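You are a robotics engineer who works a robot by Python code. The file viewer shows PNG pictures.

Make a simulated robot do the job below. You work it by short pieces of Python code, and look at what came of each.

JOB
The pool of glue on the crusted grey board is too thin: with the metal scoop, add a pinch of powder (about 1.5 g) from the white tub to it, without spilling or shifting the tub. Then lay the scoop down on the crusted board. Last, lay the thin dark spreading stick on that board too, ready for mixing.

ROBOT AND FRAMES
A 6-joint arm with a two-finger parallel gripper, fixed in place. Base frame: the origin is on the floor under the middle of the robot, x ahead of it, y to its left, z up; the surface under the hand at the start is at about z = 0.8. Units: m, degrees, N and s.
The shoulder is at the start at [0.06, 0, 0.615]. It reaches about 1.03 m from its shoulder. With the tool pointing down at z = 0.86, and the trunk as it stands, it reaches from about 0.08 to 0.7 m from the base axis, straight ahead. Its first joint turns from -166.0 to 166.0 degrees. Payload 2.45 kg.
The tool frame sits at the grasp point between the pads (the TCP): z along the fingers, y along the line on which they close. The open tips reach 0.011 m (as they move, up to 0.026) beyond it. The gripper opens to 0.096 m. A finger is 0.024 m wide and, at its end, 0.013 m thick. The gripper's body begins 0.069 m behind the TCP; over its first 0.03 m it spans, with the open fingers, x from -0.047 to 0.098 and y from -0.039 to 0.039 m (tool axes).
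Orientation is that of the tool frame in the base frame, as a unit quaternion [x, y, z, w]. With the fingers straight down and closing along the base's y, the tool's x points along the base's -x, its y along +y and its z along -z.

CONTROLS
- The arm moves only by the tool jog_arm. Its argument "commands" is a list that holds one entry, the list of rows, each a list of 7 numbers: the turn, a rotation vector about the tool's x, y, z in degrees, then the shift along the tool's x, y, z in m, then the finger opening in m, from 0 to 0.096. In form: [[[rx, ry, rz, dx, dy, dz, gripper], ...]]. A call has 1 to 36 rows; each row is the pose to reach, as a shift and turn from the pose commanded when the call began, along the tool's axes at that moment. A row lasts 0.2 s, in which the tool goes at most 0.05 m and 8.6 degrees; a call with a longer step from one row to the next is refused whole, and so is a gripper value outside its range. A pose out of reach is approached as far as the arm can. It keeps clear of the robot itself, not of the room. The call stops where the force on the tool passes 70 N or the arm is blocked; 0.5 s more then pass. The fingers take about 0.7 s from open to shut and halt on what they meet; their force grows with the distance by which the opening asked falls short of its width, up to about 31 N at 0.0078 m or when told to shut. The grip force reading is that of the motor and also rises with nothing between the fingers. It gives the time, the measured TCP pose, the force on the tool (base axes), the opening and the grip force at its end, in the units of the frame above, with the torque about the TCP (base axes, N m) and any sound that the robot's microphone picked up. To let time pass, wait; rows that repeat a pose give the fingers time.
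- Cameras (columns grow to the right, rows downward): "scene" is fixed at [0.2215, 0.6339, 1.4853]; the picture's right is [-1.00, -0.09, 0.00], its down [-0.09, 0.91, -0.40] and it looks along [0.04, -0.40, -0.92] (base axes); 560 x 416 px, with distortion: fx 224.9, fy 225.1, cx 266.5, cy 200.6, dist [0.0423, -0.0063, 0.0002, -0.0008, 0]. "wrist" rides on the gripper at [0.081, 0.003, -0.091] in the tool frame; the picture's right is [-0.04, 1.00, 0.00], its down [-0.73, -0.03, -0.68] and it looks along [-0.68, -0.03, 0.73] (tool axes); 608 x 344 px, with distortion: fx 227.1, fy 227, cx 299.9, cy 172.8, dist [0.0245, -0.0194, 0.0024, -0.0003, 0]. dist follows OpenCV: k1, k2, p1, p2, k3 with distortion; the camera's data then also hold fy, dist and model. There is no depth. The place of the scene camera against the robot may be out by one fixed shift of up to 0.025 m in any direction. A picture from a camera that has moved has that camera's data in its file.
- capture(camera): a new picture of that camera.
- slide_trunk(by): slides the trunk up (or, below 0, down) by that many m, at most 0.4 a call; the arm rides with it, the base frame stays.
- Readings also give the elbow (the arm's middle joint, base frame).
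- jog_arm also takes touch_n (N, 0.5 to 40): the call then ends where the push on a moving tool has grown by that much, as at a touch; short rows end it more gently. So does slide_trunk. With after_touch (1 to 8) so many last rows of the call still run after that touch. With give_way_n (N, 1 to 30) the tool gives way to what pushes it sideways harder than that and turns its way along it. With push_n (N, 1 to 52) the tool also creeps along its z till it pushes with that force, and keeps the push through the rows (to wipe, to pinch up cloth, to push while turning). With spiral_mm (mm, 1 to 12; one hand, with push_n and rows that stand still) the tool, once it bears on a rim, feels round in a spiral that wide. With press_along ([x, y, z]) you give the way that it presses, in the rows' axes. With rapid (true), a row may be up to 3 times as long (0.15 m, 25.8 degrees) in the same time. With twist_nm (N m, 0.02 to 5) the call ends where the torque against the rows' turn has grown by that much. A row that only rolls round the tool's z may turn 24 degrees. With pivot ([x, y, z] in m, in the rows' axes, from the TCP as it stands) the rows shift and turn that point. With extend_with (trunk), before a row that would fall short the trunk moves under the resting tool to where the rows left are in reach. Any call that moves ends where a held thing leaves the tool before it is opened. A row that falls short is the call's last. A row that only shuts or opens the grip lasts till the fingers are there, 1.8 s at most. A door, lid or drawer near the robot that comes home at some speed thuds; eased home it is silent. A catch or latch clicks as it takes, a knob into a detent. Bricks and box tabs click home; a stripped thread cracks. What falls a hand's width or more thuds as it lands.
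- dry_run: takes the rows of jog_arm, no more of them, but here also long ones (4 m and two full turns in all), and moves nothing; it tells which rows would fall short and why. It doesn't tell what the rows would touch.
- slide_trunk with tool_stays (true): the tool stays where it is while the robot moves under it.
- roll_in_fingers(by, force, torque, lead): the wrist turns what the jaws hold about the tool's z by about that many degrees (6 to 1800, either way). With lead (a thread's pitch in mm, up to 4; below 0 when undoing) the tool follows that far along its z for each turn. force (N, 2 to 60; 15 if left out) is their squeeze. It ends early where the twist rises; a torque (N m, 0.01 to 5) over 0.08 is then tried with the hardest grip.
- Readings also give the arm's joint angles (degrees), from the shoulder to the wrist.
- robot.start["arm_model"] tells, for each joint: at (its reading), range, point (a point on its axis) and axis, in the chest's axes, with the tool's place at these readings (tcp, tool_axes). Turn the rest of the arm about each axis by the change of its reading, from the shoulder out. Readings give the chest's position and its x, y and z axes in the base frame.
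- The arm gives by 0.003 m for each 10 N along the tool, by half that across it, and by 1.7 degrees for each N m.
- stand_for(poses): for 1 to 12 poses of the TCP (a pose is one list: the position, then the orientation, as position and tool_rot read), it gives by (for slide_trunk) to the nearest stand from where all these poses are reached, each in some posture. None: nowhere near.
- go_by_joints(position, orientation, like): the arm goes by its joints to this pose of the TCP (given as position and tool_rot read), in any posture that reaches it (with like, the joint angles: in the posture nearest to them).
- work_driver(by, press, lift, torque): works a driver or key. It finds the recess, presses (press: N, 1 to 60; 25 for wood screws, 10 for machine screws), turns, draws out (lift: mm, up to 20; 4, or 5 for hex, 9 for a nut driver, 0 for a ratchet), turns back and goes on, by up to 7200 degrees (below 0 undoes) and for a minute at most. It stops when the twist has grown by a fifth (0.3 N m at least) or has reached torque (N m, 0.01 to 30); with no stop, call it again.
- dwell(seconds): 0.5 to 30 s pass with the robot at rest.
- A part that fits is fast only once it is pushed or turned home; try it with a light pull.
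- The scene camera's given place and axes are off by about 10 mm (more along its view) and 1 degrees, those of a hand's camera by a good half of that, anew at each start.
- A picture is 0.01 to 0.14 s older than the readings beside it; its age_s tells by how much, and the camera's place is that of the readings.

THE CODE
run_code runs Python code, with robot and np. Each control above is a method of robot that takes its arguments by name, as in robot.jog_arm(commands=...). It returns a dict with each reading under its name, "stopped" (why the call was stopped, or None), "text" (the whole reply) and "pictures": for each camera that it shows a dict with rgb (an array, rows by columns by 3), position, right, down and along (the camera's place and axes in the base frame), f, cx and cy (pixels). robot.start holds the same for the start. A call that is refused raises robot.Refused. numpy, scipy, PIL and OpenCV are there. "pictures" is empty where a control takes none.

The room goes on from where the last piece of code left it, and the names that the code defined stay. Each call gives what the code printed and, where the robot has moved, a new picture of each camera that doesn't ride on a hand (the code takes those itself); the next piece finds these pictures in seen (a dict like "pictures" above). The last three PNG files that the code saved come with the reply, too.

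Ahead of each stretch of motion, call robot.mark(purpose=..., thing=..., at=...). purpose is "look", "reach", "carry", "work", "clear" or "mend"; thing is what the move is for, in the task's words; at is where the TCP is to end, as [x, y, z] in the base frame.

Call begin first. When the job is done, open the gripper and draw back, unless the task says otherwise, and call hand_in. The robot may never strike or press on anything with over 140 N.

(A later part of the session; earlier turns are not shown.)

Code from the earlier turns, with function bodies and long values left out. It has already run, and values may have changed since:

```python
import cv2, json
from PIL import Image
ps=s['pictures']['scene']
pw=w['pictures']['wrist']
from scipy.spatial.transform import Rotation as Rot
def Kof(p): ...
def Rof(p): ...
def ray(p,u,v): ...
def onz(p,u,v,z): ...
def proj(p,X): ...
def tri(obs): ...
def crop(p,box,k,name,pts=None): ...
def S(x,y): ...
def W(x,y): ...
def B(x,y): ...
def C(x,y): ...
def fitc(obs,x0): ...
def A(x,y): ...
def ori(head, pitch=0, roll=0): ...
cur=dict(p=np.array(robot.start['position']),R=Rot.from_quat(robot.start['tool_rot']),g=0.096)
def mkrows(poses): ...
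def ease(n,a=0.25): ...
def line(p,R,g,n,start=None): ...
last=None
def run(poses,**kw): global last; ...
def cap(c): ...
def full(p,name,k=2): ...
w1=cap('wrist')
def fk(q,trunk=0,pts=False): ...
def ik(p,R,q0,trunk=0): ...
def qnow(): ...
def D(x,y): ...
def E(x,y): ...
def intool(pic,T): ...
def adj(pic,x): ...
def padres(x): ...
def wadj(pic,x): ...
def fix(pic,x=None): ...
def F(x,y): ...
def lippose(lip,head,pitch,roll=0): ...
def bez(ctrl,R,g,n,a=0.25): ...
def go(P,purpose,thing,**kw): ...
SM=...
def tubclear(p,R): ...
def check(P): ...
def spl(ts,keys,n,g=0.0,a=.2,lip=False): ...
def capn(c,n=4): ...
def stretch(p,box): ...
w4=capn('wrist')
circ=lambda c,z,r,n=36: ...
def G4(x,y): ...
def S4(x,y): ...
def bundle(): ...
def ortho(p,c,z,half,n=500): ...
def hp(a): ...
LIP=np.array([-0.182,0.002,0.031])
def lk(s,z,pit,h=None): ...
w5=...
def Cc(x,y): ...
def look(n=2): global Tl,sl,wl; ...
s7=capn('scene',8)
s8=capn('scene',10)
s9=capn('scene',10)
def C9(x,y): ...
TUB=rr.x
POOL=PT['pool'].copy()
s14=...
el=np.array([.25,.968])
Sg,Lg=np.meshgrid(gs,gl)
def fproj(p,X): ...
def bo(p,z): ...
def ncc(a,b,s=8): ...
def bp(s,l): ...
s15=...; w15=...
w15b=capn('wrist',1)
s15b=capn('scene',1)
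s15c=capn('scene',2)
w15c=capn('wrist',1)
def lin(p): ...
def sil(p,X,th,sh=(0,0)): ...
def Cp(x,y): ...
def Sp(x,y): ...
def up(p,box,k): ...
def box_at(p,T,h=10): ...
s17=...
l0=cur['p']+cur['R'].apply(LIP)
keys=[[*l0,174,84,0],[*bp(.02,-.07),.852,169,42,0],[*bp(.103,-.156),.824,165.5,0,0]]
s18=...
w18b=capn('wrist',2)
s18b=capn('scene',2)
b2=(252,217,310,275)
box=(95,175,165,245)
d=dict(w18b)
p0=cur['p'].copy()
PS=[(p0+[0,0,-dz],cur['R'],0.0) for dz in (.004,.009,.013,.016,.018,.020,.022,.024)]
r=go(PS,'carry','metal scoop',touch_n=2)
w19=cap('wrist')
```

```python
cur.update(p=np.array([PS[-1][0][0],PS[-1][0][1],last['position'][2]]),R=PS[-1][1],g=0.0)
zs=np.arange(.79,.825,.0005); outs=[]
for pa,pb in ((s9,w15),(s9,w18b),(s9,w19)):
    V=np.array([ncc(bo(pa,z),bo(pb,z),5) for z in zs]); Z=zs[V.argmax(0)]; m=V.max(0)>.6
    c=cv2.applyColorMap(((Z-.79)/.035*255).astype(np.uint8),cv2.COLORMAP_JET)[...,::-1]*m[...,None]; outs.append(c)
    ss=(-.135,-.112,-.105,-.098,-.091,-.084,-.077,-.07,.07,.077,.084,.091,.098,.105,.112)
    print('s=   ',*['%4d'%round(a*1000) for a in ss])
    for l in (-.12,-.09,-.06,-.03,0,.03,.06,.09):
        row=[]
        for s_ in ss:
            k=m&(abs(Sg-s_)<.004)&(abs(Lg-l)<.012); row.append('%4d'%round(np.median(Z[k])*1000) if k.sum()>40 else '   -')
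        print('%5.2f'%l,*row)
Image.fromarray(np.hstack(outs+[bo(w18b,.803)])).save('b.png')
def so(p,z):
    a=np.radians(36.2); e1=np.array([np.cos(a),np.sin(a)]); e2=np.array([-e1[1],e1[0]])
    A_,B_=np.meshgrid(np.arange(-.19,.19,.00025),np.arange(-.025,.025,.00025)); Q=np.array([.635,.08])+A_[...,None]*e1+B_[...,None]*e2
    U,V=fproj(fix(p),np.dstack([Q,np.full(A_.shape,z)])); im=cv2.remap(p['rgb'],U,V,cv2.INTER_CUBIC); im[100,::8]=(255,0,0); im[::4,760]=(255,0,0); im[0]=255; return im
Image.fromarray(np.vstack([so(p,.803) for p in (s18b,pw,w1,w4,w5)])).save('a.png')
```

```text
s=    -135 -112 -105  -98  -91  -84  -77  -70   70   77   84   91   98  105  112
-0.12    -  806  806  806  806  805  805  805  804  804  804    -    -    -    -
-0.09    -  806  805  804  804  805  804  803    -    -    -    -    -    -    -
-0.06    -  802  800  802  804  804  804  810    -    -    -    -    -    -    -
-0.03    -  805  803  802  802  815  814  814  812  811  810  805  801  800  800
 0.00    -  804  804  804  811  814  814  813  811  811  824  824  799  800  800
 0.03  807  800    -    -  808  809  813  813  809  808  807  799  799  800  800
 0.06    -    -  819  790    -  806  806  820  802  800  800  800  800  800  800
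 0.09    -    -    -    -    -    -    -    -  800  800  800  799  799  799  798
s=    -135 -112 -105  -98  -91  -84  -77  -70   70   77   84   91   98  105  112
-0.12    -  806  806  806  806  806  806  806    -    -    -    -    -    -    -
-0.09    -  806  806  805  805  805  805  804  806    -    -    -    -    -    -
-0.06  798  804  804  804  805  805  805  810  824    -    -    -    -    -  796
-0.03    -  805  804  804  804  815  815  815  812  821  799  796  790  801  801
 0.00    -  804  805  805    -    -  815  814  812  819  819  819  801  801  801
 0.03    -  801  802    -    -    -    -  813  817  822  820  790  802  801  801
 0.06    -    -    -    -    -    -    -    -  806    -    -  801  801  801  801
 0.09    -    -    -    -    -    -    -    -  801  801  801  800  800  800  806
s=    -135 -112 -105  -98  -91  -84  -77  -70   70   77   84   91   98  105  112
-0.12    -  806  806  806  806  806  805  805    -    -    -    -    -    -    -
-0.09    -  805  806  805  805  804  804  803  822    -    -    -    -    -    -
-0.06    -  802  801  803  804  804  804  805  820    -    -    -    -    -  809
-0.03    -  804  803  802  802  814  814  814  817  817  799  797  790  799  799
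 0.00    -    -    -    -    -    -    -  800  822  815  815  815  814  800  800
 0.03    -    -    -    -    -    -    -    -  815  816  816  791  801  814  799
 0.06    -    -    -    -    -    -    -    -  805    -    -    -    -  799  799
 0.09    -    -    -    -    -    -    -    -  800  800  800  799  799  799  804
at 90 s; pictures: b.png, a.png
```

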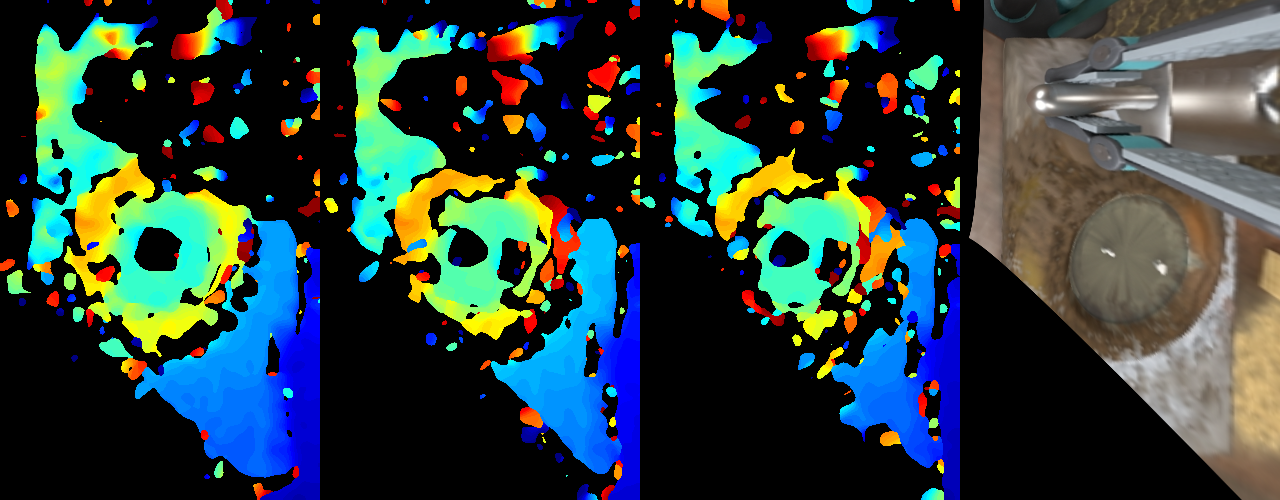

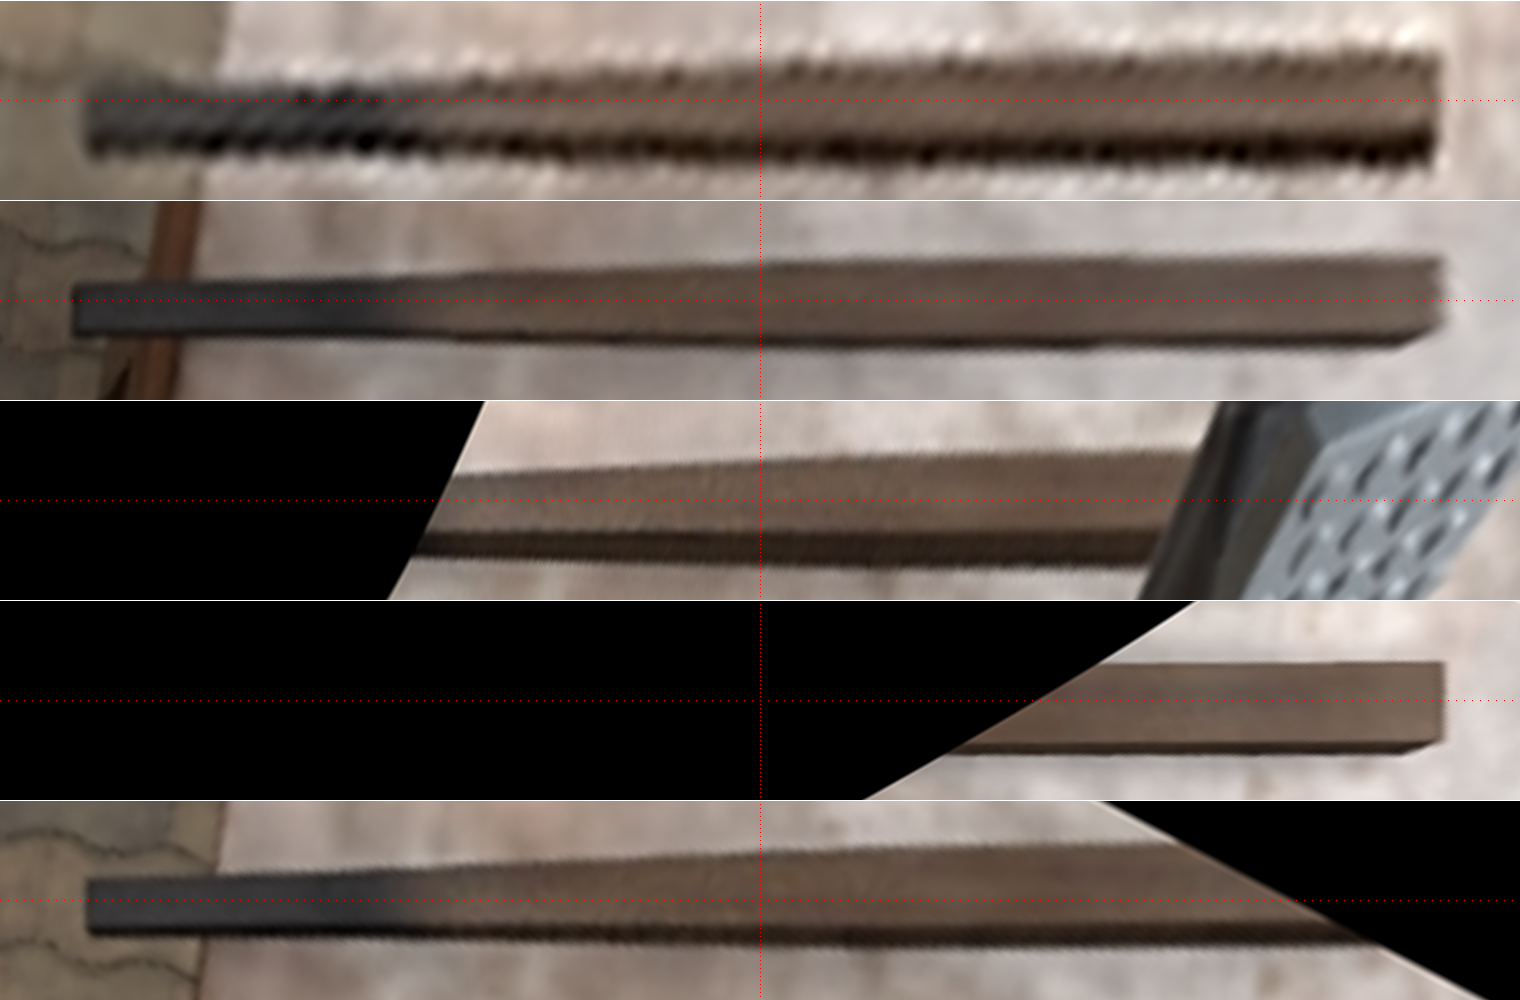

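```python
a_=np.radians(36.5); e1=np.array([np.cos(a_),np.sin(a_)]); GS=np.array([.635,.080])+.04*e1
p0=cur['p'].copy(); R_=cur['R']
PS=[(p0,R_,.026),(p0,R_,.036),(p0+[0,0,.004],R_,.046),(p0+[0,0,.016],R_,.05),(p0+[0,0,.034],R_,.05),(p0+[.001,0,.05],R_,.05)]
r=go(PS,'clear','metal scoop')
w20=cap('wrist'); full(w20,'a.png')
keys=[[*cur['p'],165.5,0,0,.05],[.275,.300,.942,152,0,0,.05],[.40,.235,.958,104,0,0,.05],[.56,.152,.935,54,0,0,.048],[*(GS+[-.012,.005]),.882,38,0,0,.045],[*GS,.850,36.5,0,0,.045]]
PS=spl([0,.14,.42,.72,.92,1],keys,25,a=.15)
FT=np.array([[x,y,.024] for x in(-.012,.012) for y in(-.04,0,.04)])
print([round(float(min([X[2] for X in p+R.apply(FT) if np.linalg.norm(X[:2]-TUB)<.095]+[9])),3) for p,R,g in PS])
print(max(np.degrees((a[1]*b[1].inv()).magnitude()) for a,b in zip(PS,PS[1:])),max(np.linalg.norm(a[0]-b[0]) for a,b in zip(PS,PS[1:])))
if r and not r['stopped']:
    r=go(PS,'reach','thin dark spreading stick')
    w21=cap('wrist'); s21=cap('scene'); T21=(np.array(last['position']),Rot.from_quat(last['tool_rot'])); full(w21,'w.png'); crop(s21,(195,125,345,285),7,'b.png')
```

```text
every row is in reach
time_s: 92.3
position: [0.2439, 0.3166, 0.8879]
tool_rot: [0.992, -0.124, 0.0, 0.001]
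force: [-0.7, -0.6, -1.3]
moment: [-0.03, 0.03, 0.01]
width: 0.0498
gripper_force: 0.1
joint angles: [-59.7, -7.1, 0.0, 91.6, -0.1, 95.5, -106.0]
elbow: [0.0541, -0.0094, 1.0343]
joints allow a turn about the tool's z of: [270.0, -60.0]
trunk travel left (down, up): [-0.15, 0.0]
chest position: [-0.0004, -0.001, 0.6142]
chest axes: [[1.0, 0.0, 0.0], [0.0, 1.0, -0.0002], [0.0, 0.0002, 1.0]]
err [-0.0011 -0.0015  0.0009] [-0.1137  0.0145  0.25  ]
[9.0, 9.0, 9.0, 9.0, 9.0, 9.0, 0.928, 0.931, 0.933, 0.934, 0.934, 0.933, 0.931, 0.927, 0.923, 9.0, 9.0, 9.0, 9.0, 9.0, 9.0, 9.0, 9.0, 9.0, 9.0]
8.709284817885782 0.030524342387752514
every row is in reach
Traceback (most recent call last):
  File "code45", line 13, in <module>
    r=go(PS,'reach','thin dark spreading stick')
  File "code10", line 13, in go
    return run(P,**kw)
  File "code4", line 21, in run
    r=robot.jog_arm(commands=[mkrows(poses)],**kw); last=r
Refused: row 9 steps farther than a row can; nothing moved
at 92 s; pictures: scene, a.png
```

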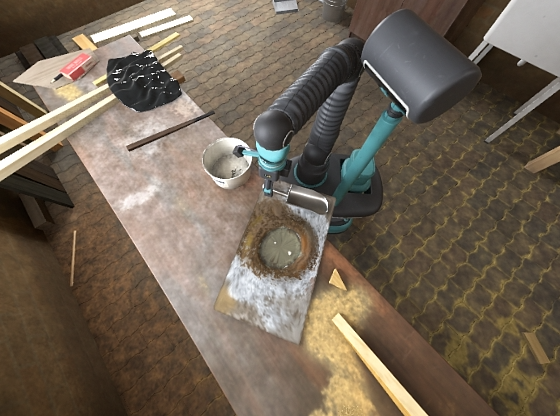

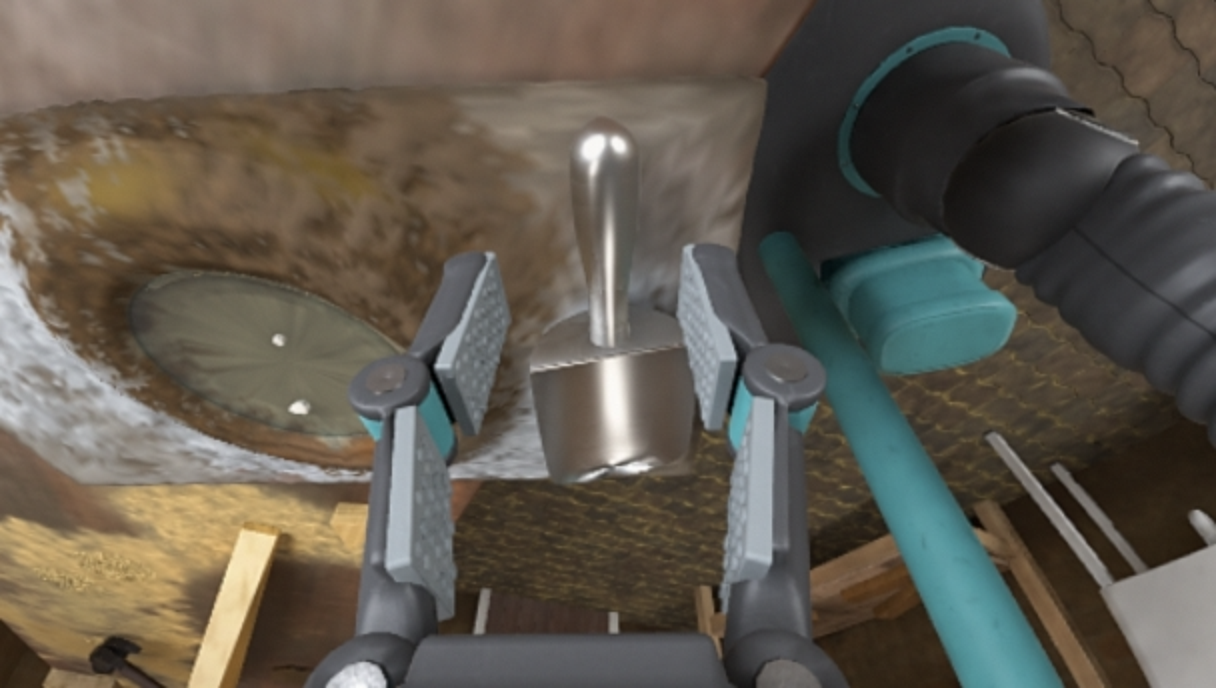

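```python
for nm,L_,c,h in (('scene',(s15,s15b,s15c),(278,245),8),('wrist',(w15,w15b,w15c),(142,181),14)):
    print(nm,[ (cv2.resize(lin(p)[c[1]-h:c[1]+h,c[0]-h:c[0]+h],None,fx=8,fy=8)>.5).sum()/64 for p in L_])
PS=spl([0,.14,.42,.72,.92,1],keys,27,a=.15)
r=go(PS,'reach','thin dark spreading stick')
w21=cap('wrist'); s21=cap('scene'); T21=(np.array(last['position']),Rot.from_quat(last['tool_rot'])); full(w21,'w.png'); crop(s21,(195,125,345,285),7,'b.png')
Image.fromarray(np.vstack([so(p,.805) for p in (w1,w5,w21)])).save('a.png')
```

```text
scene [np.float64(12.15625), np.float64(12.078125), np.float64(12.15625)]
wrist [np.float64(77.671875), np.float64(80.234375), np.float64(75.15625)]
every row is in reach
time_s: 98.1
position: [0.6691, 0.1043, 0.8496]
tool_rot: [-0.314, 0.949, 0.0, -0.002]
force: [-0.8, -0.2, -0.1]
moment: [0.03, 0.0, -0.01]
width: 0.0441
gripper_force: 0.0
joint angles: [-9.6, 31.7, 0.0, 45.6, 0.0, 102.9, -27.0]
elbow: [0.3102, 0.0428, 0.9492]
joints allow a turn about the tool's z of: [200.0, -140.0]
trunk travel left (down, up): [-0.15, 0.0]
chest position: [-0.0003, -0.001, 0.6142]
chest axes: [[1.0, 0.0, -0.0001], [0.0, 1.0, -0.0001], [0.0001, 0.0001, 1.0]]
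err [ 0.0019  0.0005 -0.0004] [-0.0718  0.2177  0.1161]
at 98 s; pictures: scene, w.png, b.png, a.png
```

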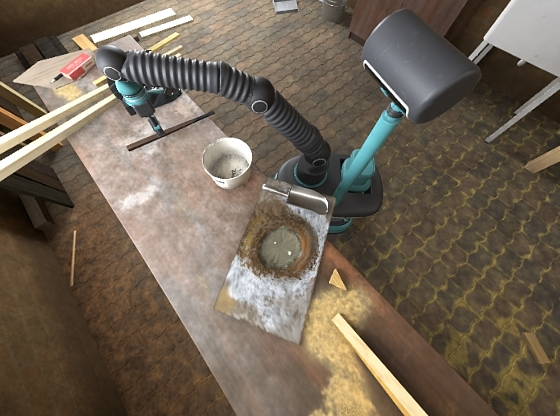

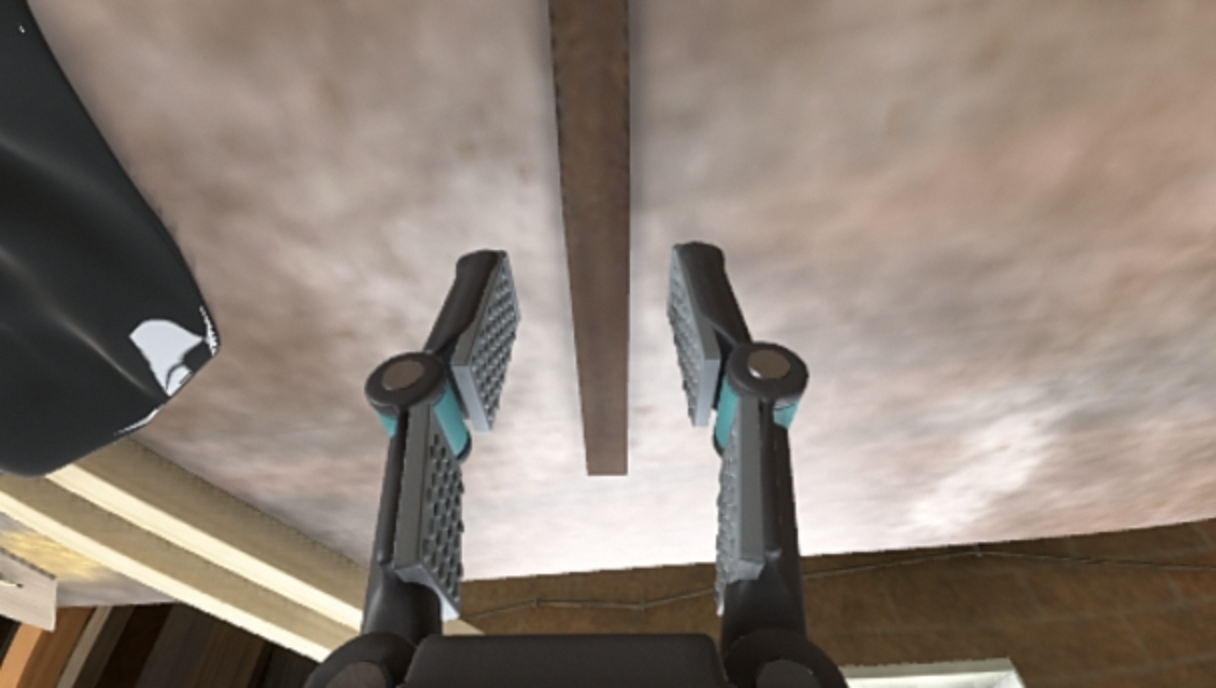

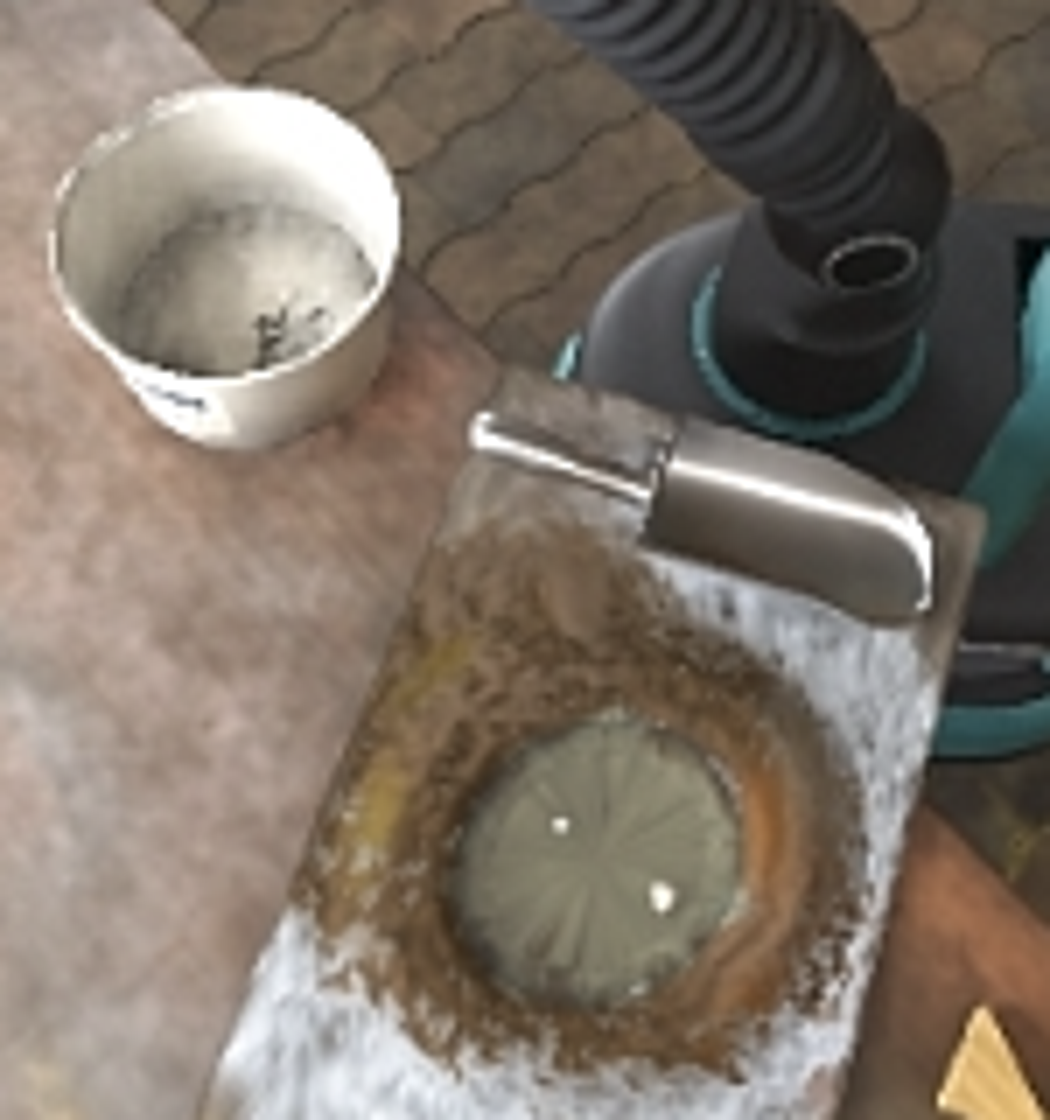

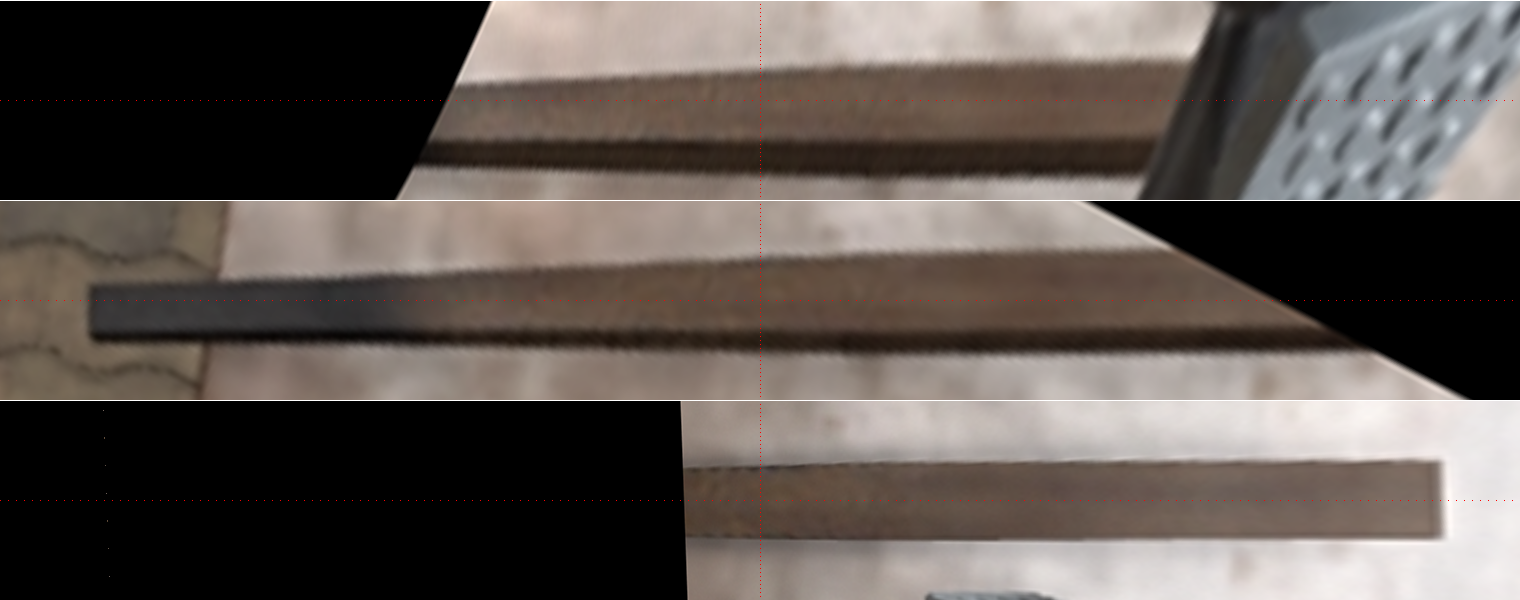

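```python
s22=capn('scene',12)
base=(s7['rgb'].astype(np.float32)*8+s8['rgb']*10.+s9['rgb']*10.)/28
mid=(s15['rgb'].astype(np.float32)+s15b['rgb']+2.*s15c['rgb'])/4
now=s22['rgb'].astype(np.float32)
rs=np.arange(.03,.08,.001); th=np.radians(np.arange(0,360,1.)); Rr,Th=np.meshgrid(rs,th)
U,V=fproj(fix(s22),np.dstack([.2055+Rr*np.cos(Th),.4875+Rr*np.sin(Th),np.full(Rr.shape,.808)]))
pol=lambda a:cv2.remap(a.astype(np.float32),U,V,cv2.INTER_CUBIC)
pb,pm,pn=pol(base),pol(mid),pol(now)
rows=[pb]+[128+6*(x-pb-np.median(x-pb,axis=1,keepdims=True)) for x in (pm,pn)]+[128+6*(pn-pm-np.median(pn-pm,axis=1,keepdims=True))]
Image.fromarray(cv2.resize(np.clip(np.vstack([x.transpose(1,0,2) for x in rows]),0,255).astype(np.uint8),None,fx=4,fy=4)).save('a.png')
Image.fromarray(cv2.resize(np.clip(128+5*(now-ps['rgb']),0,255).astype(np.uint8)[125:350,190:350],None,fx=5,fy=5,interpolation=cv2.INTER_CUBIC)).save('b.png')
```

```text
at 98 s; pictures: a.png, b.png
```

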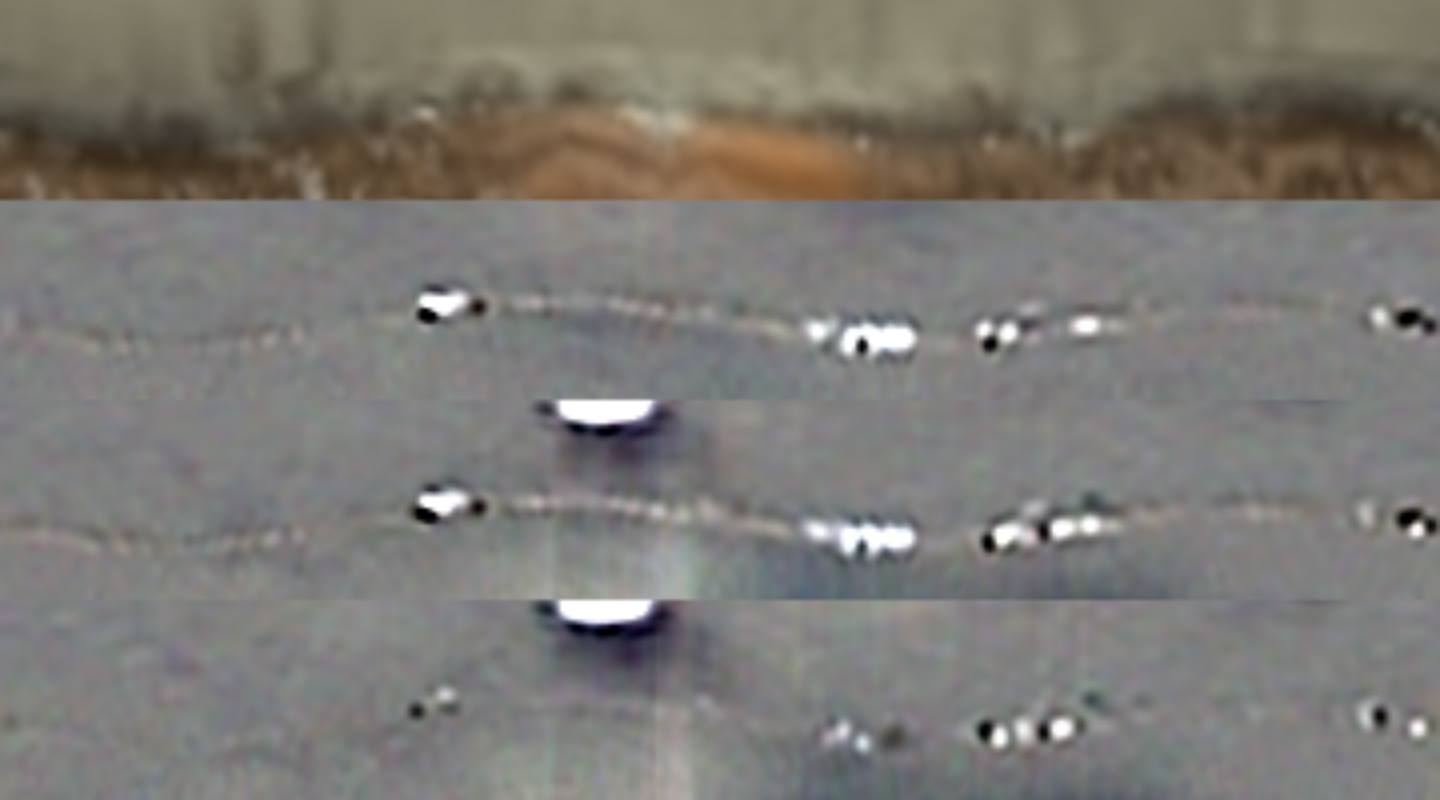

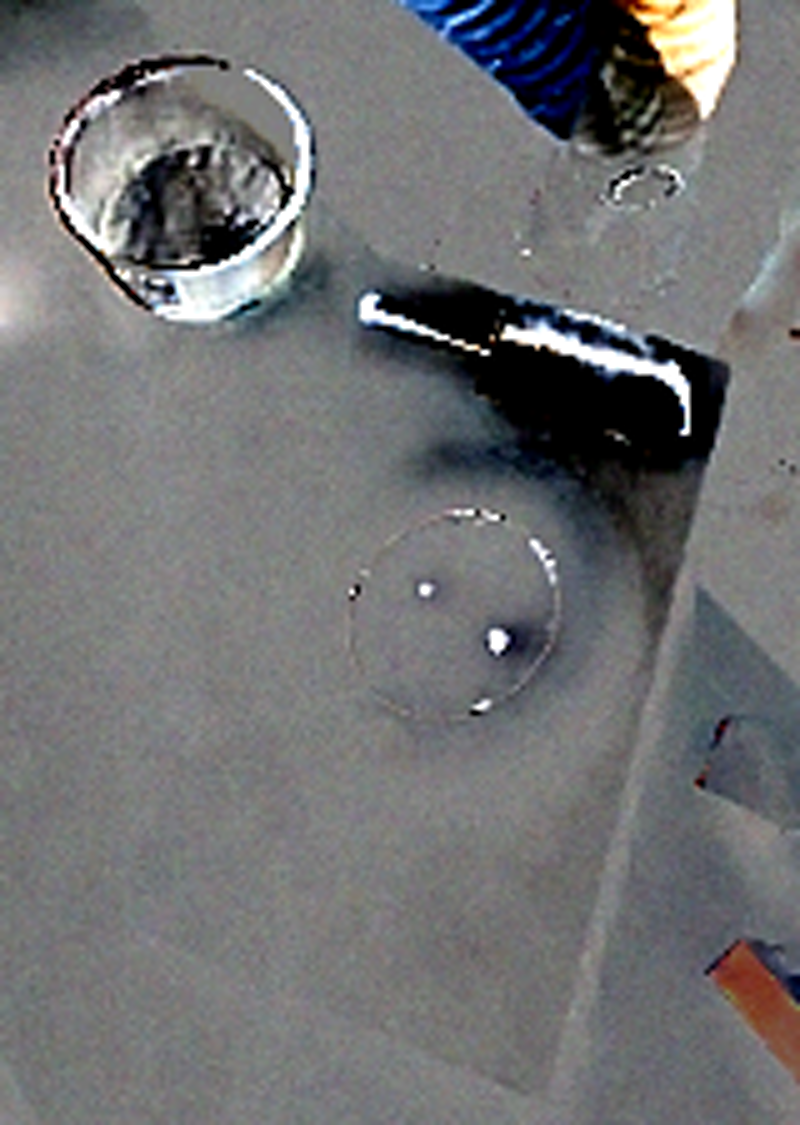

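```python
p0=cur['p'].copy(); R_=cur['R']; G=np.array([GS[0]-.0005,GS[1]+.0005,.8245])
PS=[(p0+(G-p0)*s,R_,g) for s,g in ((.2,.045),(.5,.04),(.78,.036),(.94,.032),(1,.028))]
r=go(PS,'reach','thin dark spreading stick',touch_n=4)
if r and not r['stopped']:
    r=go([(cur['p'],R_,.022),(cur['p'],R_,.015),(cur['p'],R_,0.0)],'reach','thin dark spreading stick')
w23=cap('wrist'); T23=(np.array(last['position']),Rot.from_quat(last['tool_rot'])); full(w23,'w.png')
```

```text
every row is in reach
time_s: 100.0
position: [0.6682, 0.1033, 0.826]
tool_rot: [-0.314, 0.949, -0.001, -0.002]
force: [0.5, -0.9, 0.4]
moment: [-0.01, -0.01, 0.0]
width: 0.028
gripper_force: 0.2
joint angles: [-9.7, 30.0, 0.0, 52.0, -0.1, 98.2, -26.9]
elbow: [0.2971, 0.0392, 0.9547]
joints allow a turn about the tool's z of: [200.0, -140.0]
trunk travel left (down, up): [-0.15, 0.0]
chest position: [-0.0003, -0.001, 0.6142]
chest axes: [[1.0, 0.0, -0.0001], [0.0, 1.0, -0.0001], [0.0001, 0.0001, 1.0]]
stopped in row 5: the force on the tool changed by as much as was asked; the commanded pose now lies on the row's line, as far along as the tool got
err [ 0.0015 -0.001   0.0015] [-0.1807  0.1818  0.1161]
at 100 s; pictures: scene, w.png
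```

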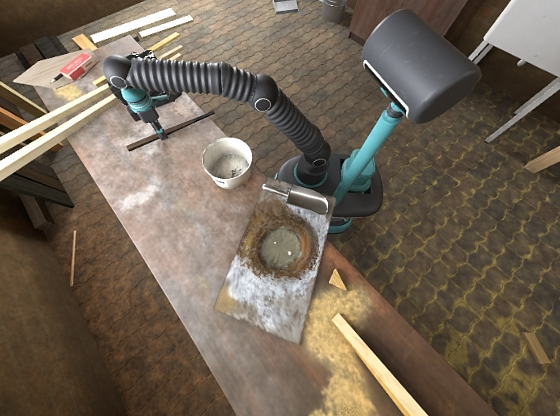

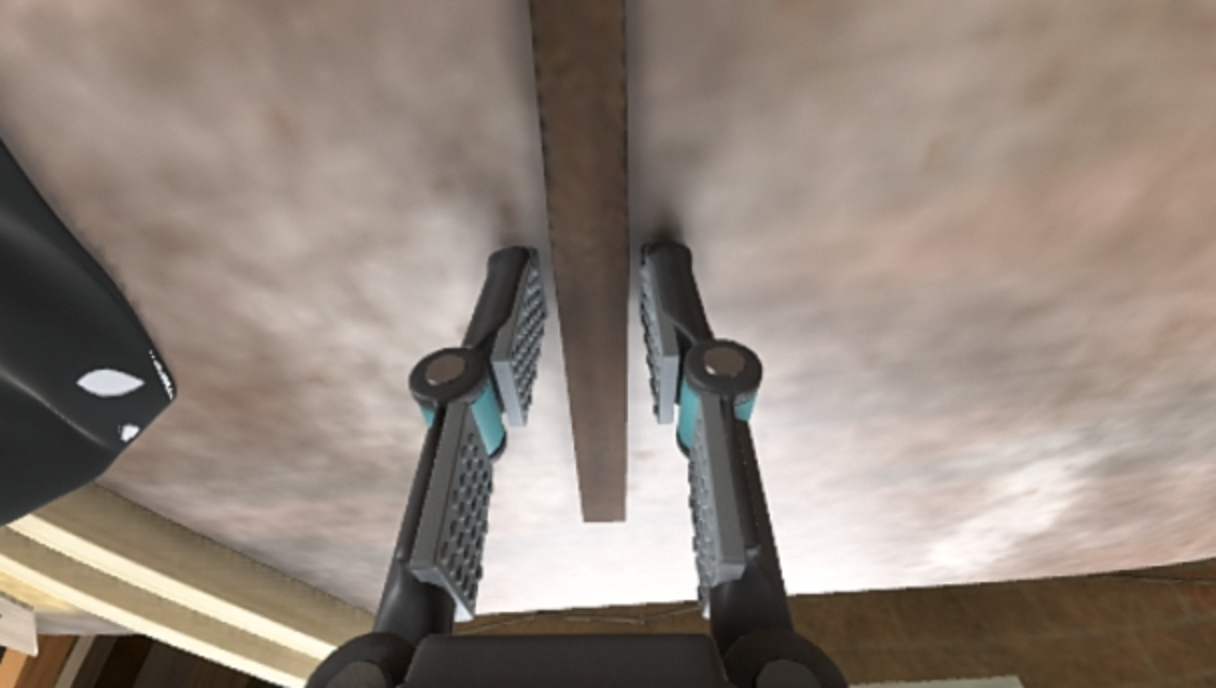

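```python
cur.update(p=np.array([G[0],G[1],.826]),R=R_,g=.028)
p1=cur['p']+[0,0,.0009]
r=go([(p1,R_,.022),(p1,R_,.015),(p1,R_,0.0)],'reach','thin dark spreading stick')
w23=cap('wrist'); T23=(np.array(last['position']),Rot.from_quat(last['tool_rot'])); full(w23,'w.png')
im=bo(s22,.806); im=cv2.resize(im,None,fx=3,fy=3,interpolation=cv2.INTER_CUBIC)
def px(s,l): return (int((s+.16)*3000+1),int((l+.25)*3000+1))
SG=(-.1015,.073); ang=np.radians(2.2)
def stick_pts():
    out=[]
    for a,hw in ((-.208,.006),(-.13,.007),(-.04,.009),(0,.01),(.131,.01)):
        out.append((a,hw))
    pts=[(a,h) for a,h in out]+[(a,-h) for a,h in out[::-1]]
    return [(SG[0]+a*np.sin(ang)+h*np.cos(ang),SG[1]+a*np.cos(ang)-h*np.sin(ang)) for a,h in pts]
cv2.polylines(im,[np.array([px(*q) for q in stick_pts()])],True,(255,0,0),1)
cv2.circle(im,px(0,0),int(.092*3000),(0,255,0),1)
Image.fromarray(im).save('a.png')
```

```text
every row is in reach
time_s: 101.5
position: [0.6694, 0.1039, 0.8279]
tool_rot: [-0.314, 0.949, -0.002, -0.002]
force: [-0.8, -0.1, 0.5]
mean force: [0.12, -0.33, 0.45]
moment: [0.02, -0.02, 0.0]
width: 0.0201
gripper_force: 30.5
joint angles: [-9.7, 30.1, 0.0, 51.8, -0.1, 98.4, -26.9]
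elbow: [0.2981, 0.041, 0.958]
joints allow a turn about the tool's z of: [200.0, -140.0]
trunk travel left (down, up): [-0.15, 0.0]
chest position: [-0.0004, -0.001, 0.6142]
chest axes: [[1.0, 0.0, -0.0001], [0.0, 1.0, -0.0001], [0.0001, 0.0001, 1.0]]
err [ 0.0027 -0.0004  0.001 ] [-0.2895  0.1459  0.1161]
at 102 s; pictures: scene, w.png, a.png
```

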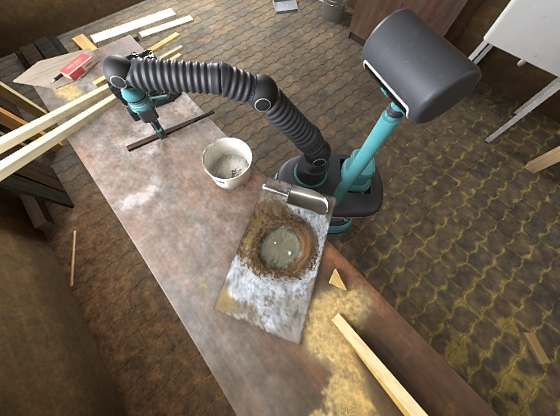

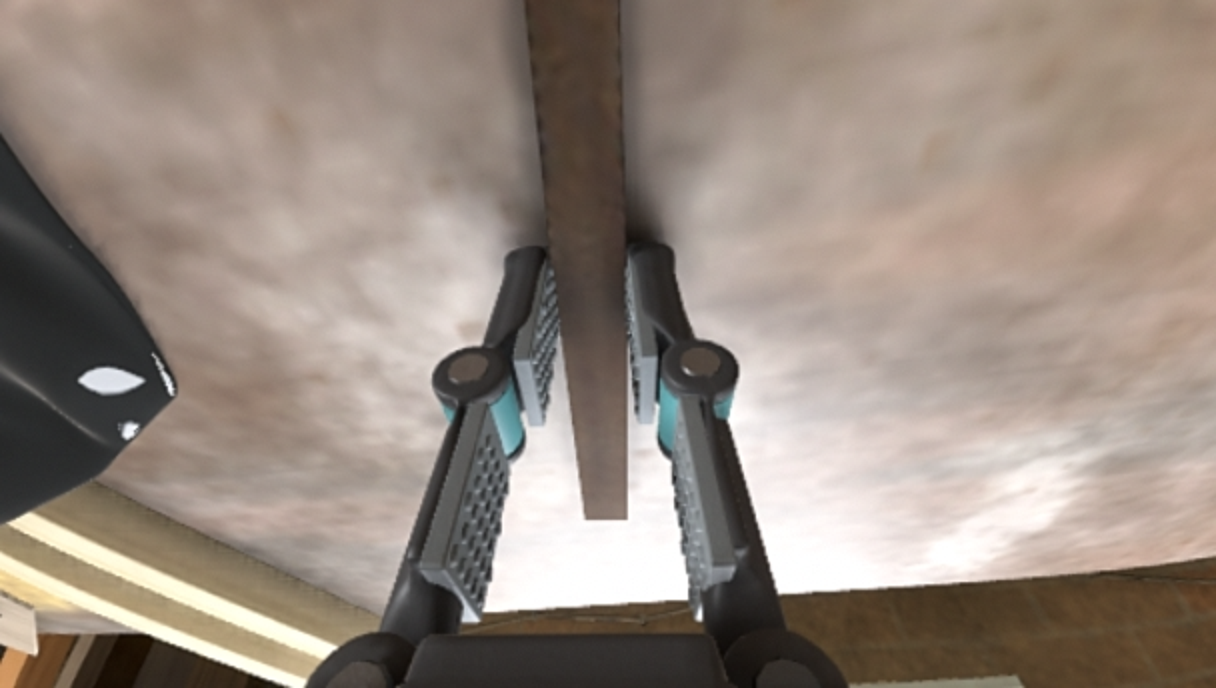

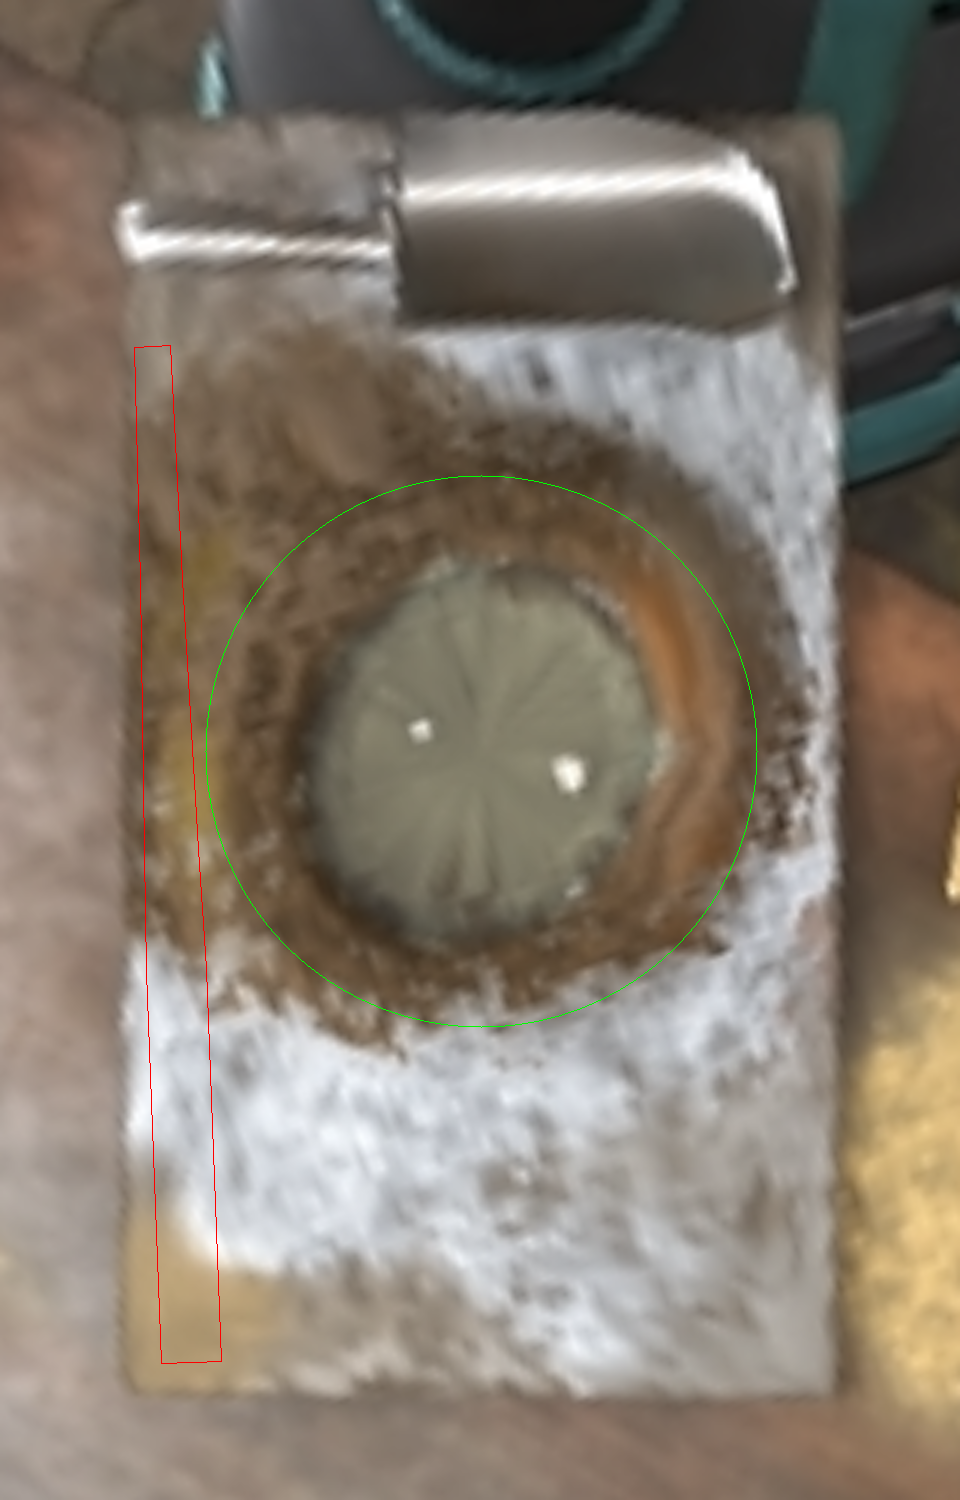

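```python
HF=np.degrees(np.arctan2(el[1],el[0]))+2.2; PF=bp(*SG); print(HF,PF)
keys=[[*cur['p'],36.5,0,0],[.657,.112,.878,37,0,0],[.575,.215,.936,45,0,0],[.44,.395,.948,62,0,0],[.338,.508,.925,75,0,0],[*PF,.852,HF,0,0]]
PS=spl([0,.11,.31,.58,.83,1],keys,26,a=.15)
SM_scoop=SM; SM=np.array([[x,y,.027] for x in np.linspace(-.131,.208,35) for y in(-.01,.01)])
print([float(np.round(tubclear(p,R)[0],3)) for p,R,g in PS])
print(max(np.degrees((a[1]*b[1].inv()).magnitude()) for a,b in zip(PS,PS[1:])),max(np.linalg.norm(a[0]-b[0]) for a,b in zip(PS,PS[1:])))
if min(tubclear(p,R)[0] for p,R,g in PS)>.025:
    r=go(PS,'carry','thin dark spreading stick')
    w24=cap('wrist'); s24=cap('scene'); T24=(np.array(last['position']),Rot.from_quat(last['tool_rot'])); full(w24,'w.png')
    ims=[]
    for p in (s24,w24):
        im=cv2.resize(bo(p,.805),None,fx=3,fy=3,interpolation=cv2.INTER_CUBIC); cv2.polylines(im,[np.array([px(*q) for q in stick_pts()])],True,(255,0,0),1); ims.append(im[:,:640])
    Image.fromarray(np.hstack(ims)).save('a.png')
```

```text
77.71896562646961 [0.3225 0.5323]
[0.197, 0.195, 0.19, 0.181, 0.168, 0.144, 0.114, 0.084, 0.058, 0.034, 0.029, 0.031, 0.033, 0.034, 0.034, 0.033, 0.03, 0.027, 0.031, 0.039, 0.044, 0.051, 0.058, 0.063, 0.065, 0.066]
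3.0280355929765164 0.03970206572255626
every row is in reach
time_s: 103.6
position: [0.5846, 0.2033, 0.9339]
tool_rot: [-0.374, 0.927, -0.002, -0.001]
force: [0.1, 0.8, -0.1]
moment: [0.04, -0.03, -0.01]
width: 0.0
gripper_force: 24.9
joint angles: [-21.3, 27.4, 0.0, 39.1, -0.2, 113.6, -22.8]
elbow: [0.2719, 0.0828, 0.9637]
joints allow a turn about the tool's z of: [190.0, -150.0]
trunk travel left (down, up): [-0.15, 0.0]
chest position: [-0.0003, -0.0011, 0.6142]
chest axes: [[1.0, 0.0, -0.0001], [0.0, 1.0, -0.0001], [0.0001, 0.0001, 1.0]]
stopped in row 9: the held thing left the tool; the commanded pose is now the measured one
err [ 0.2621 -0.329   0.0819] [ -0.2541  -0.0554 -33.7755]
at 104 s; pictures: scene, w.png, a.png
```

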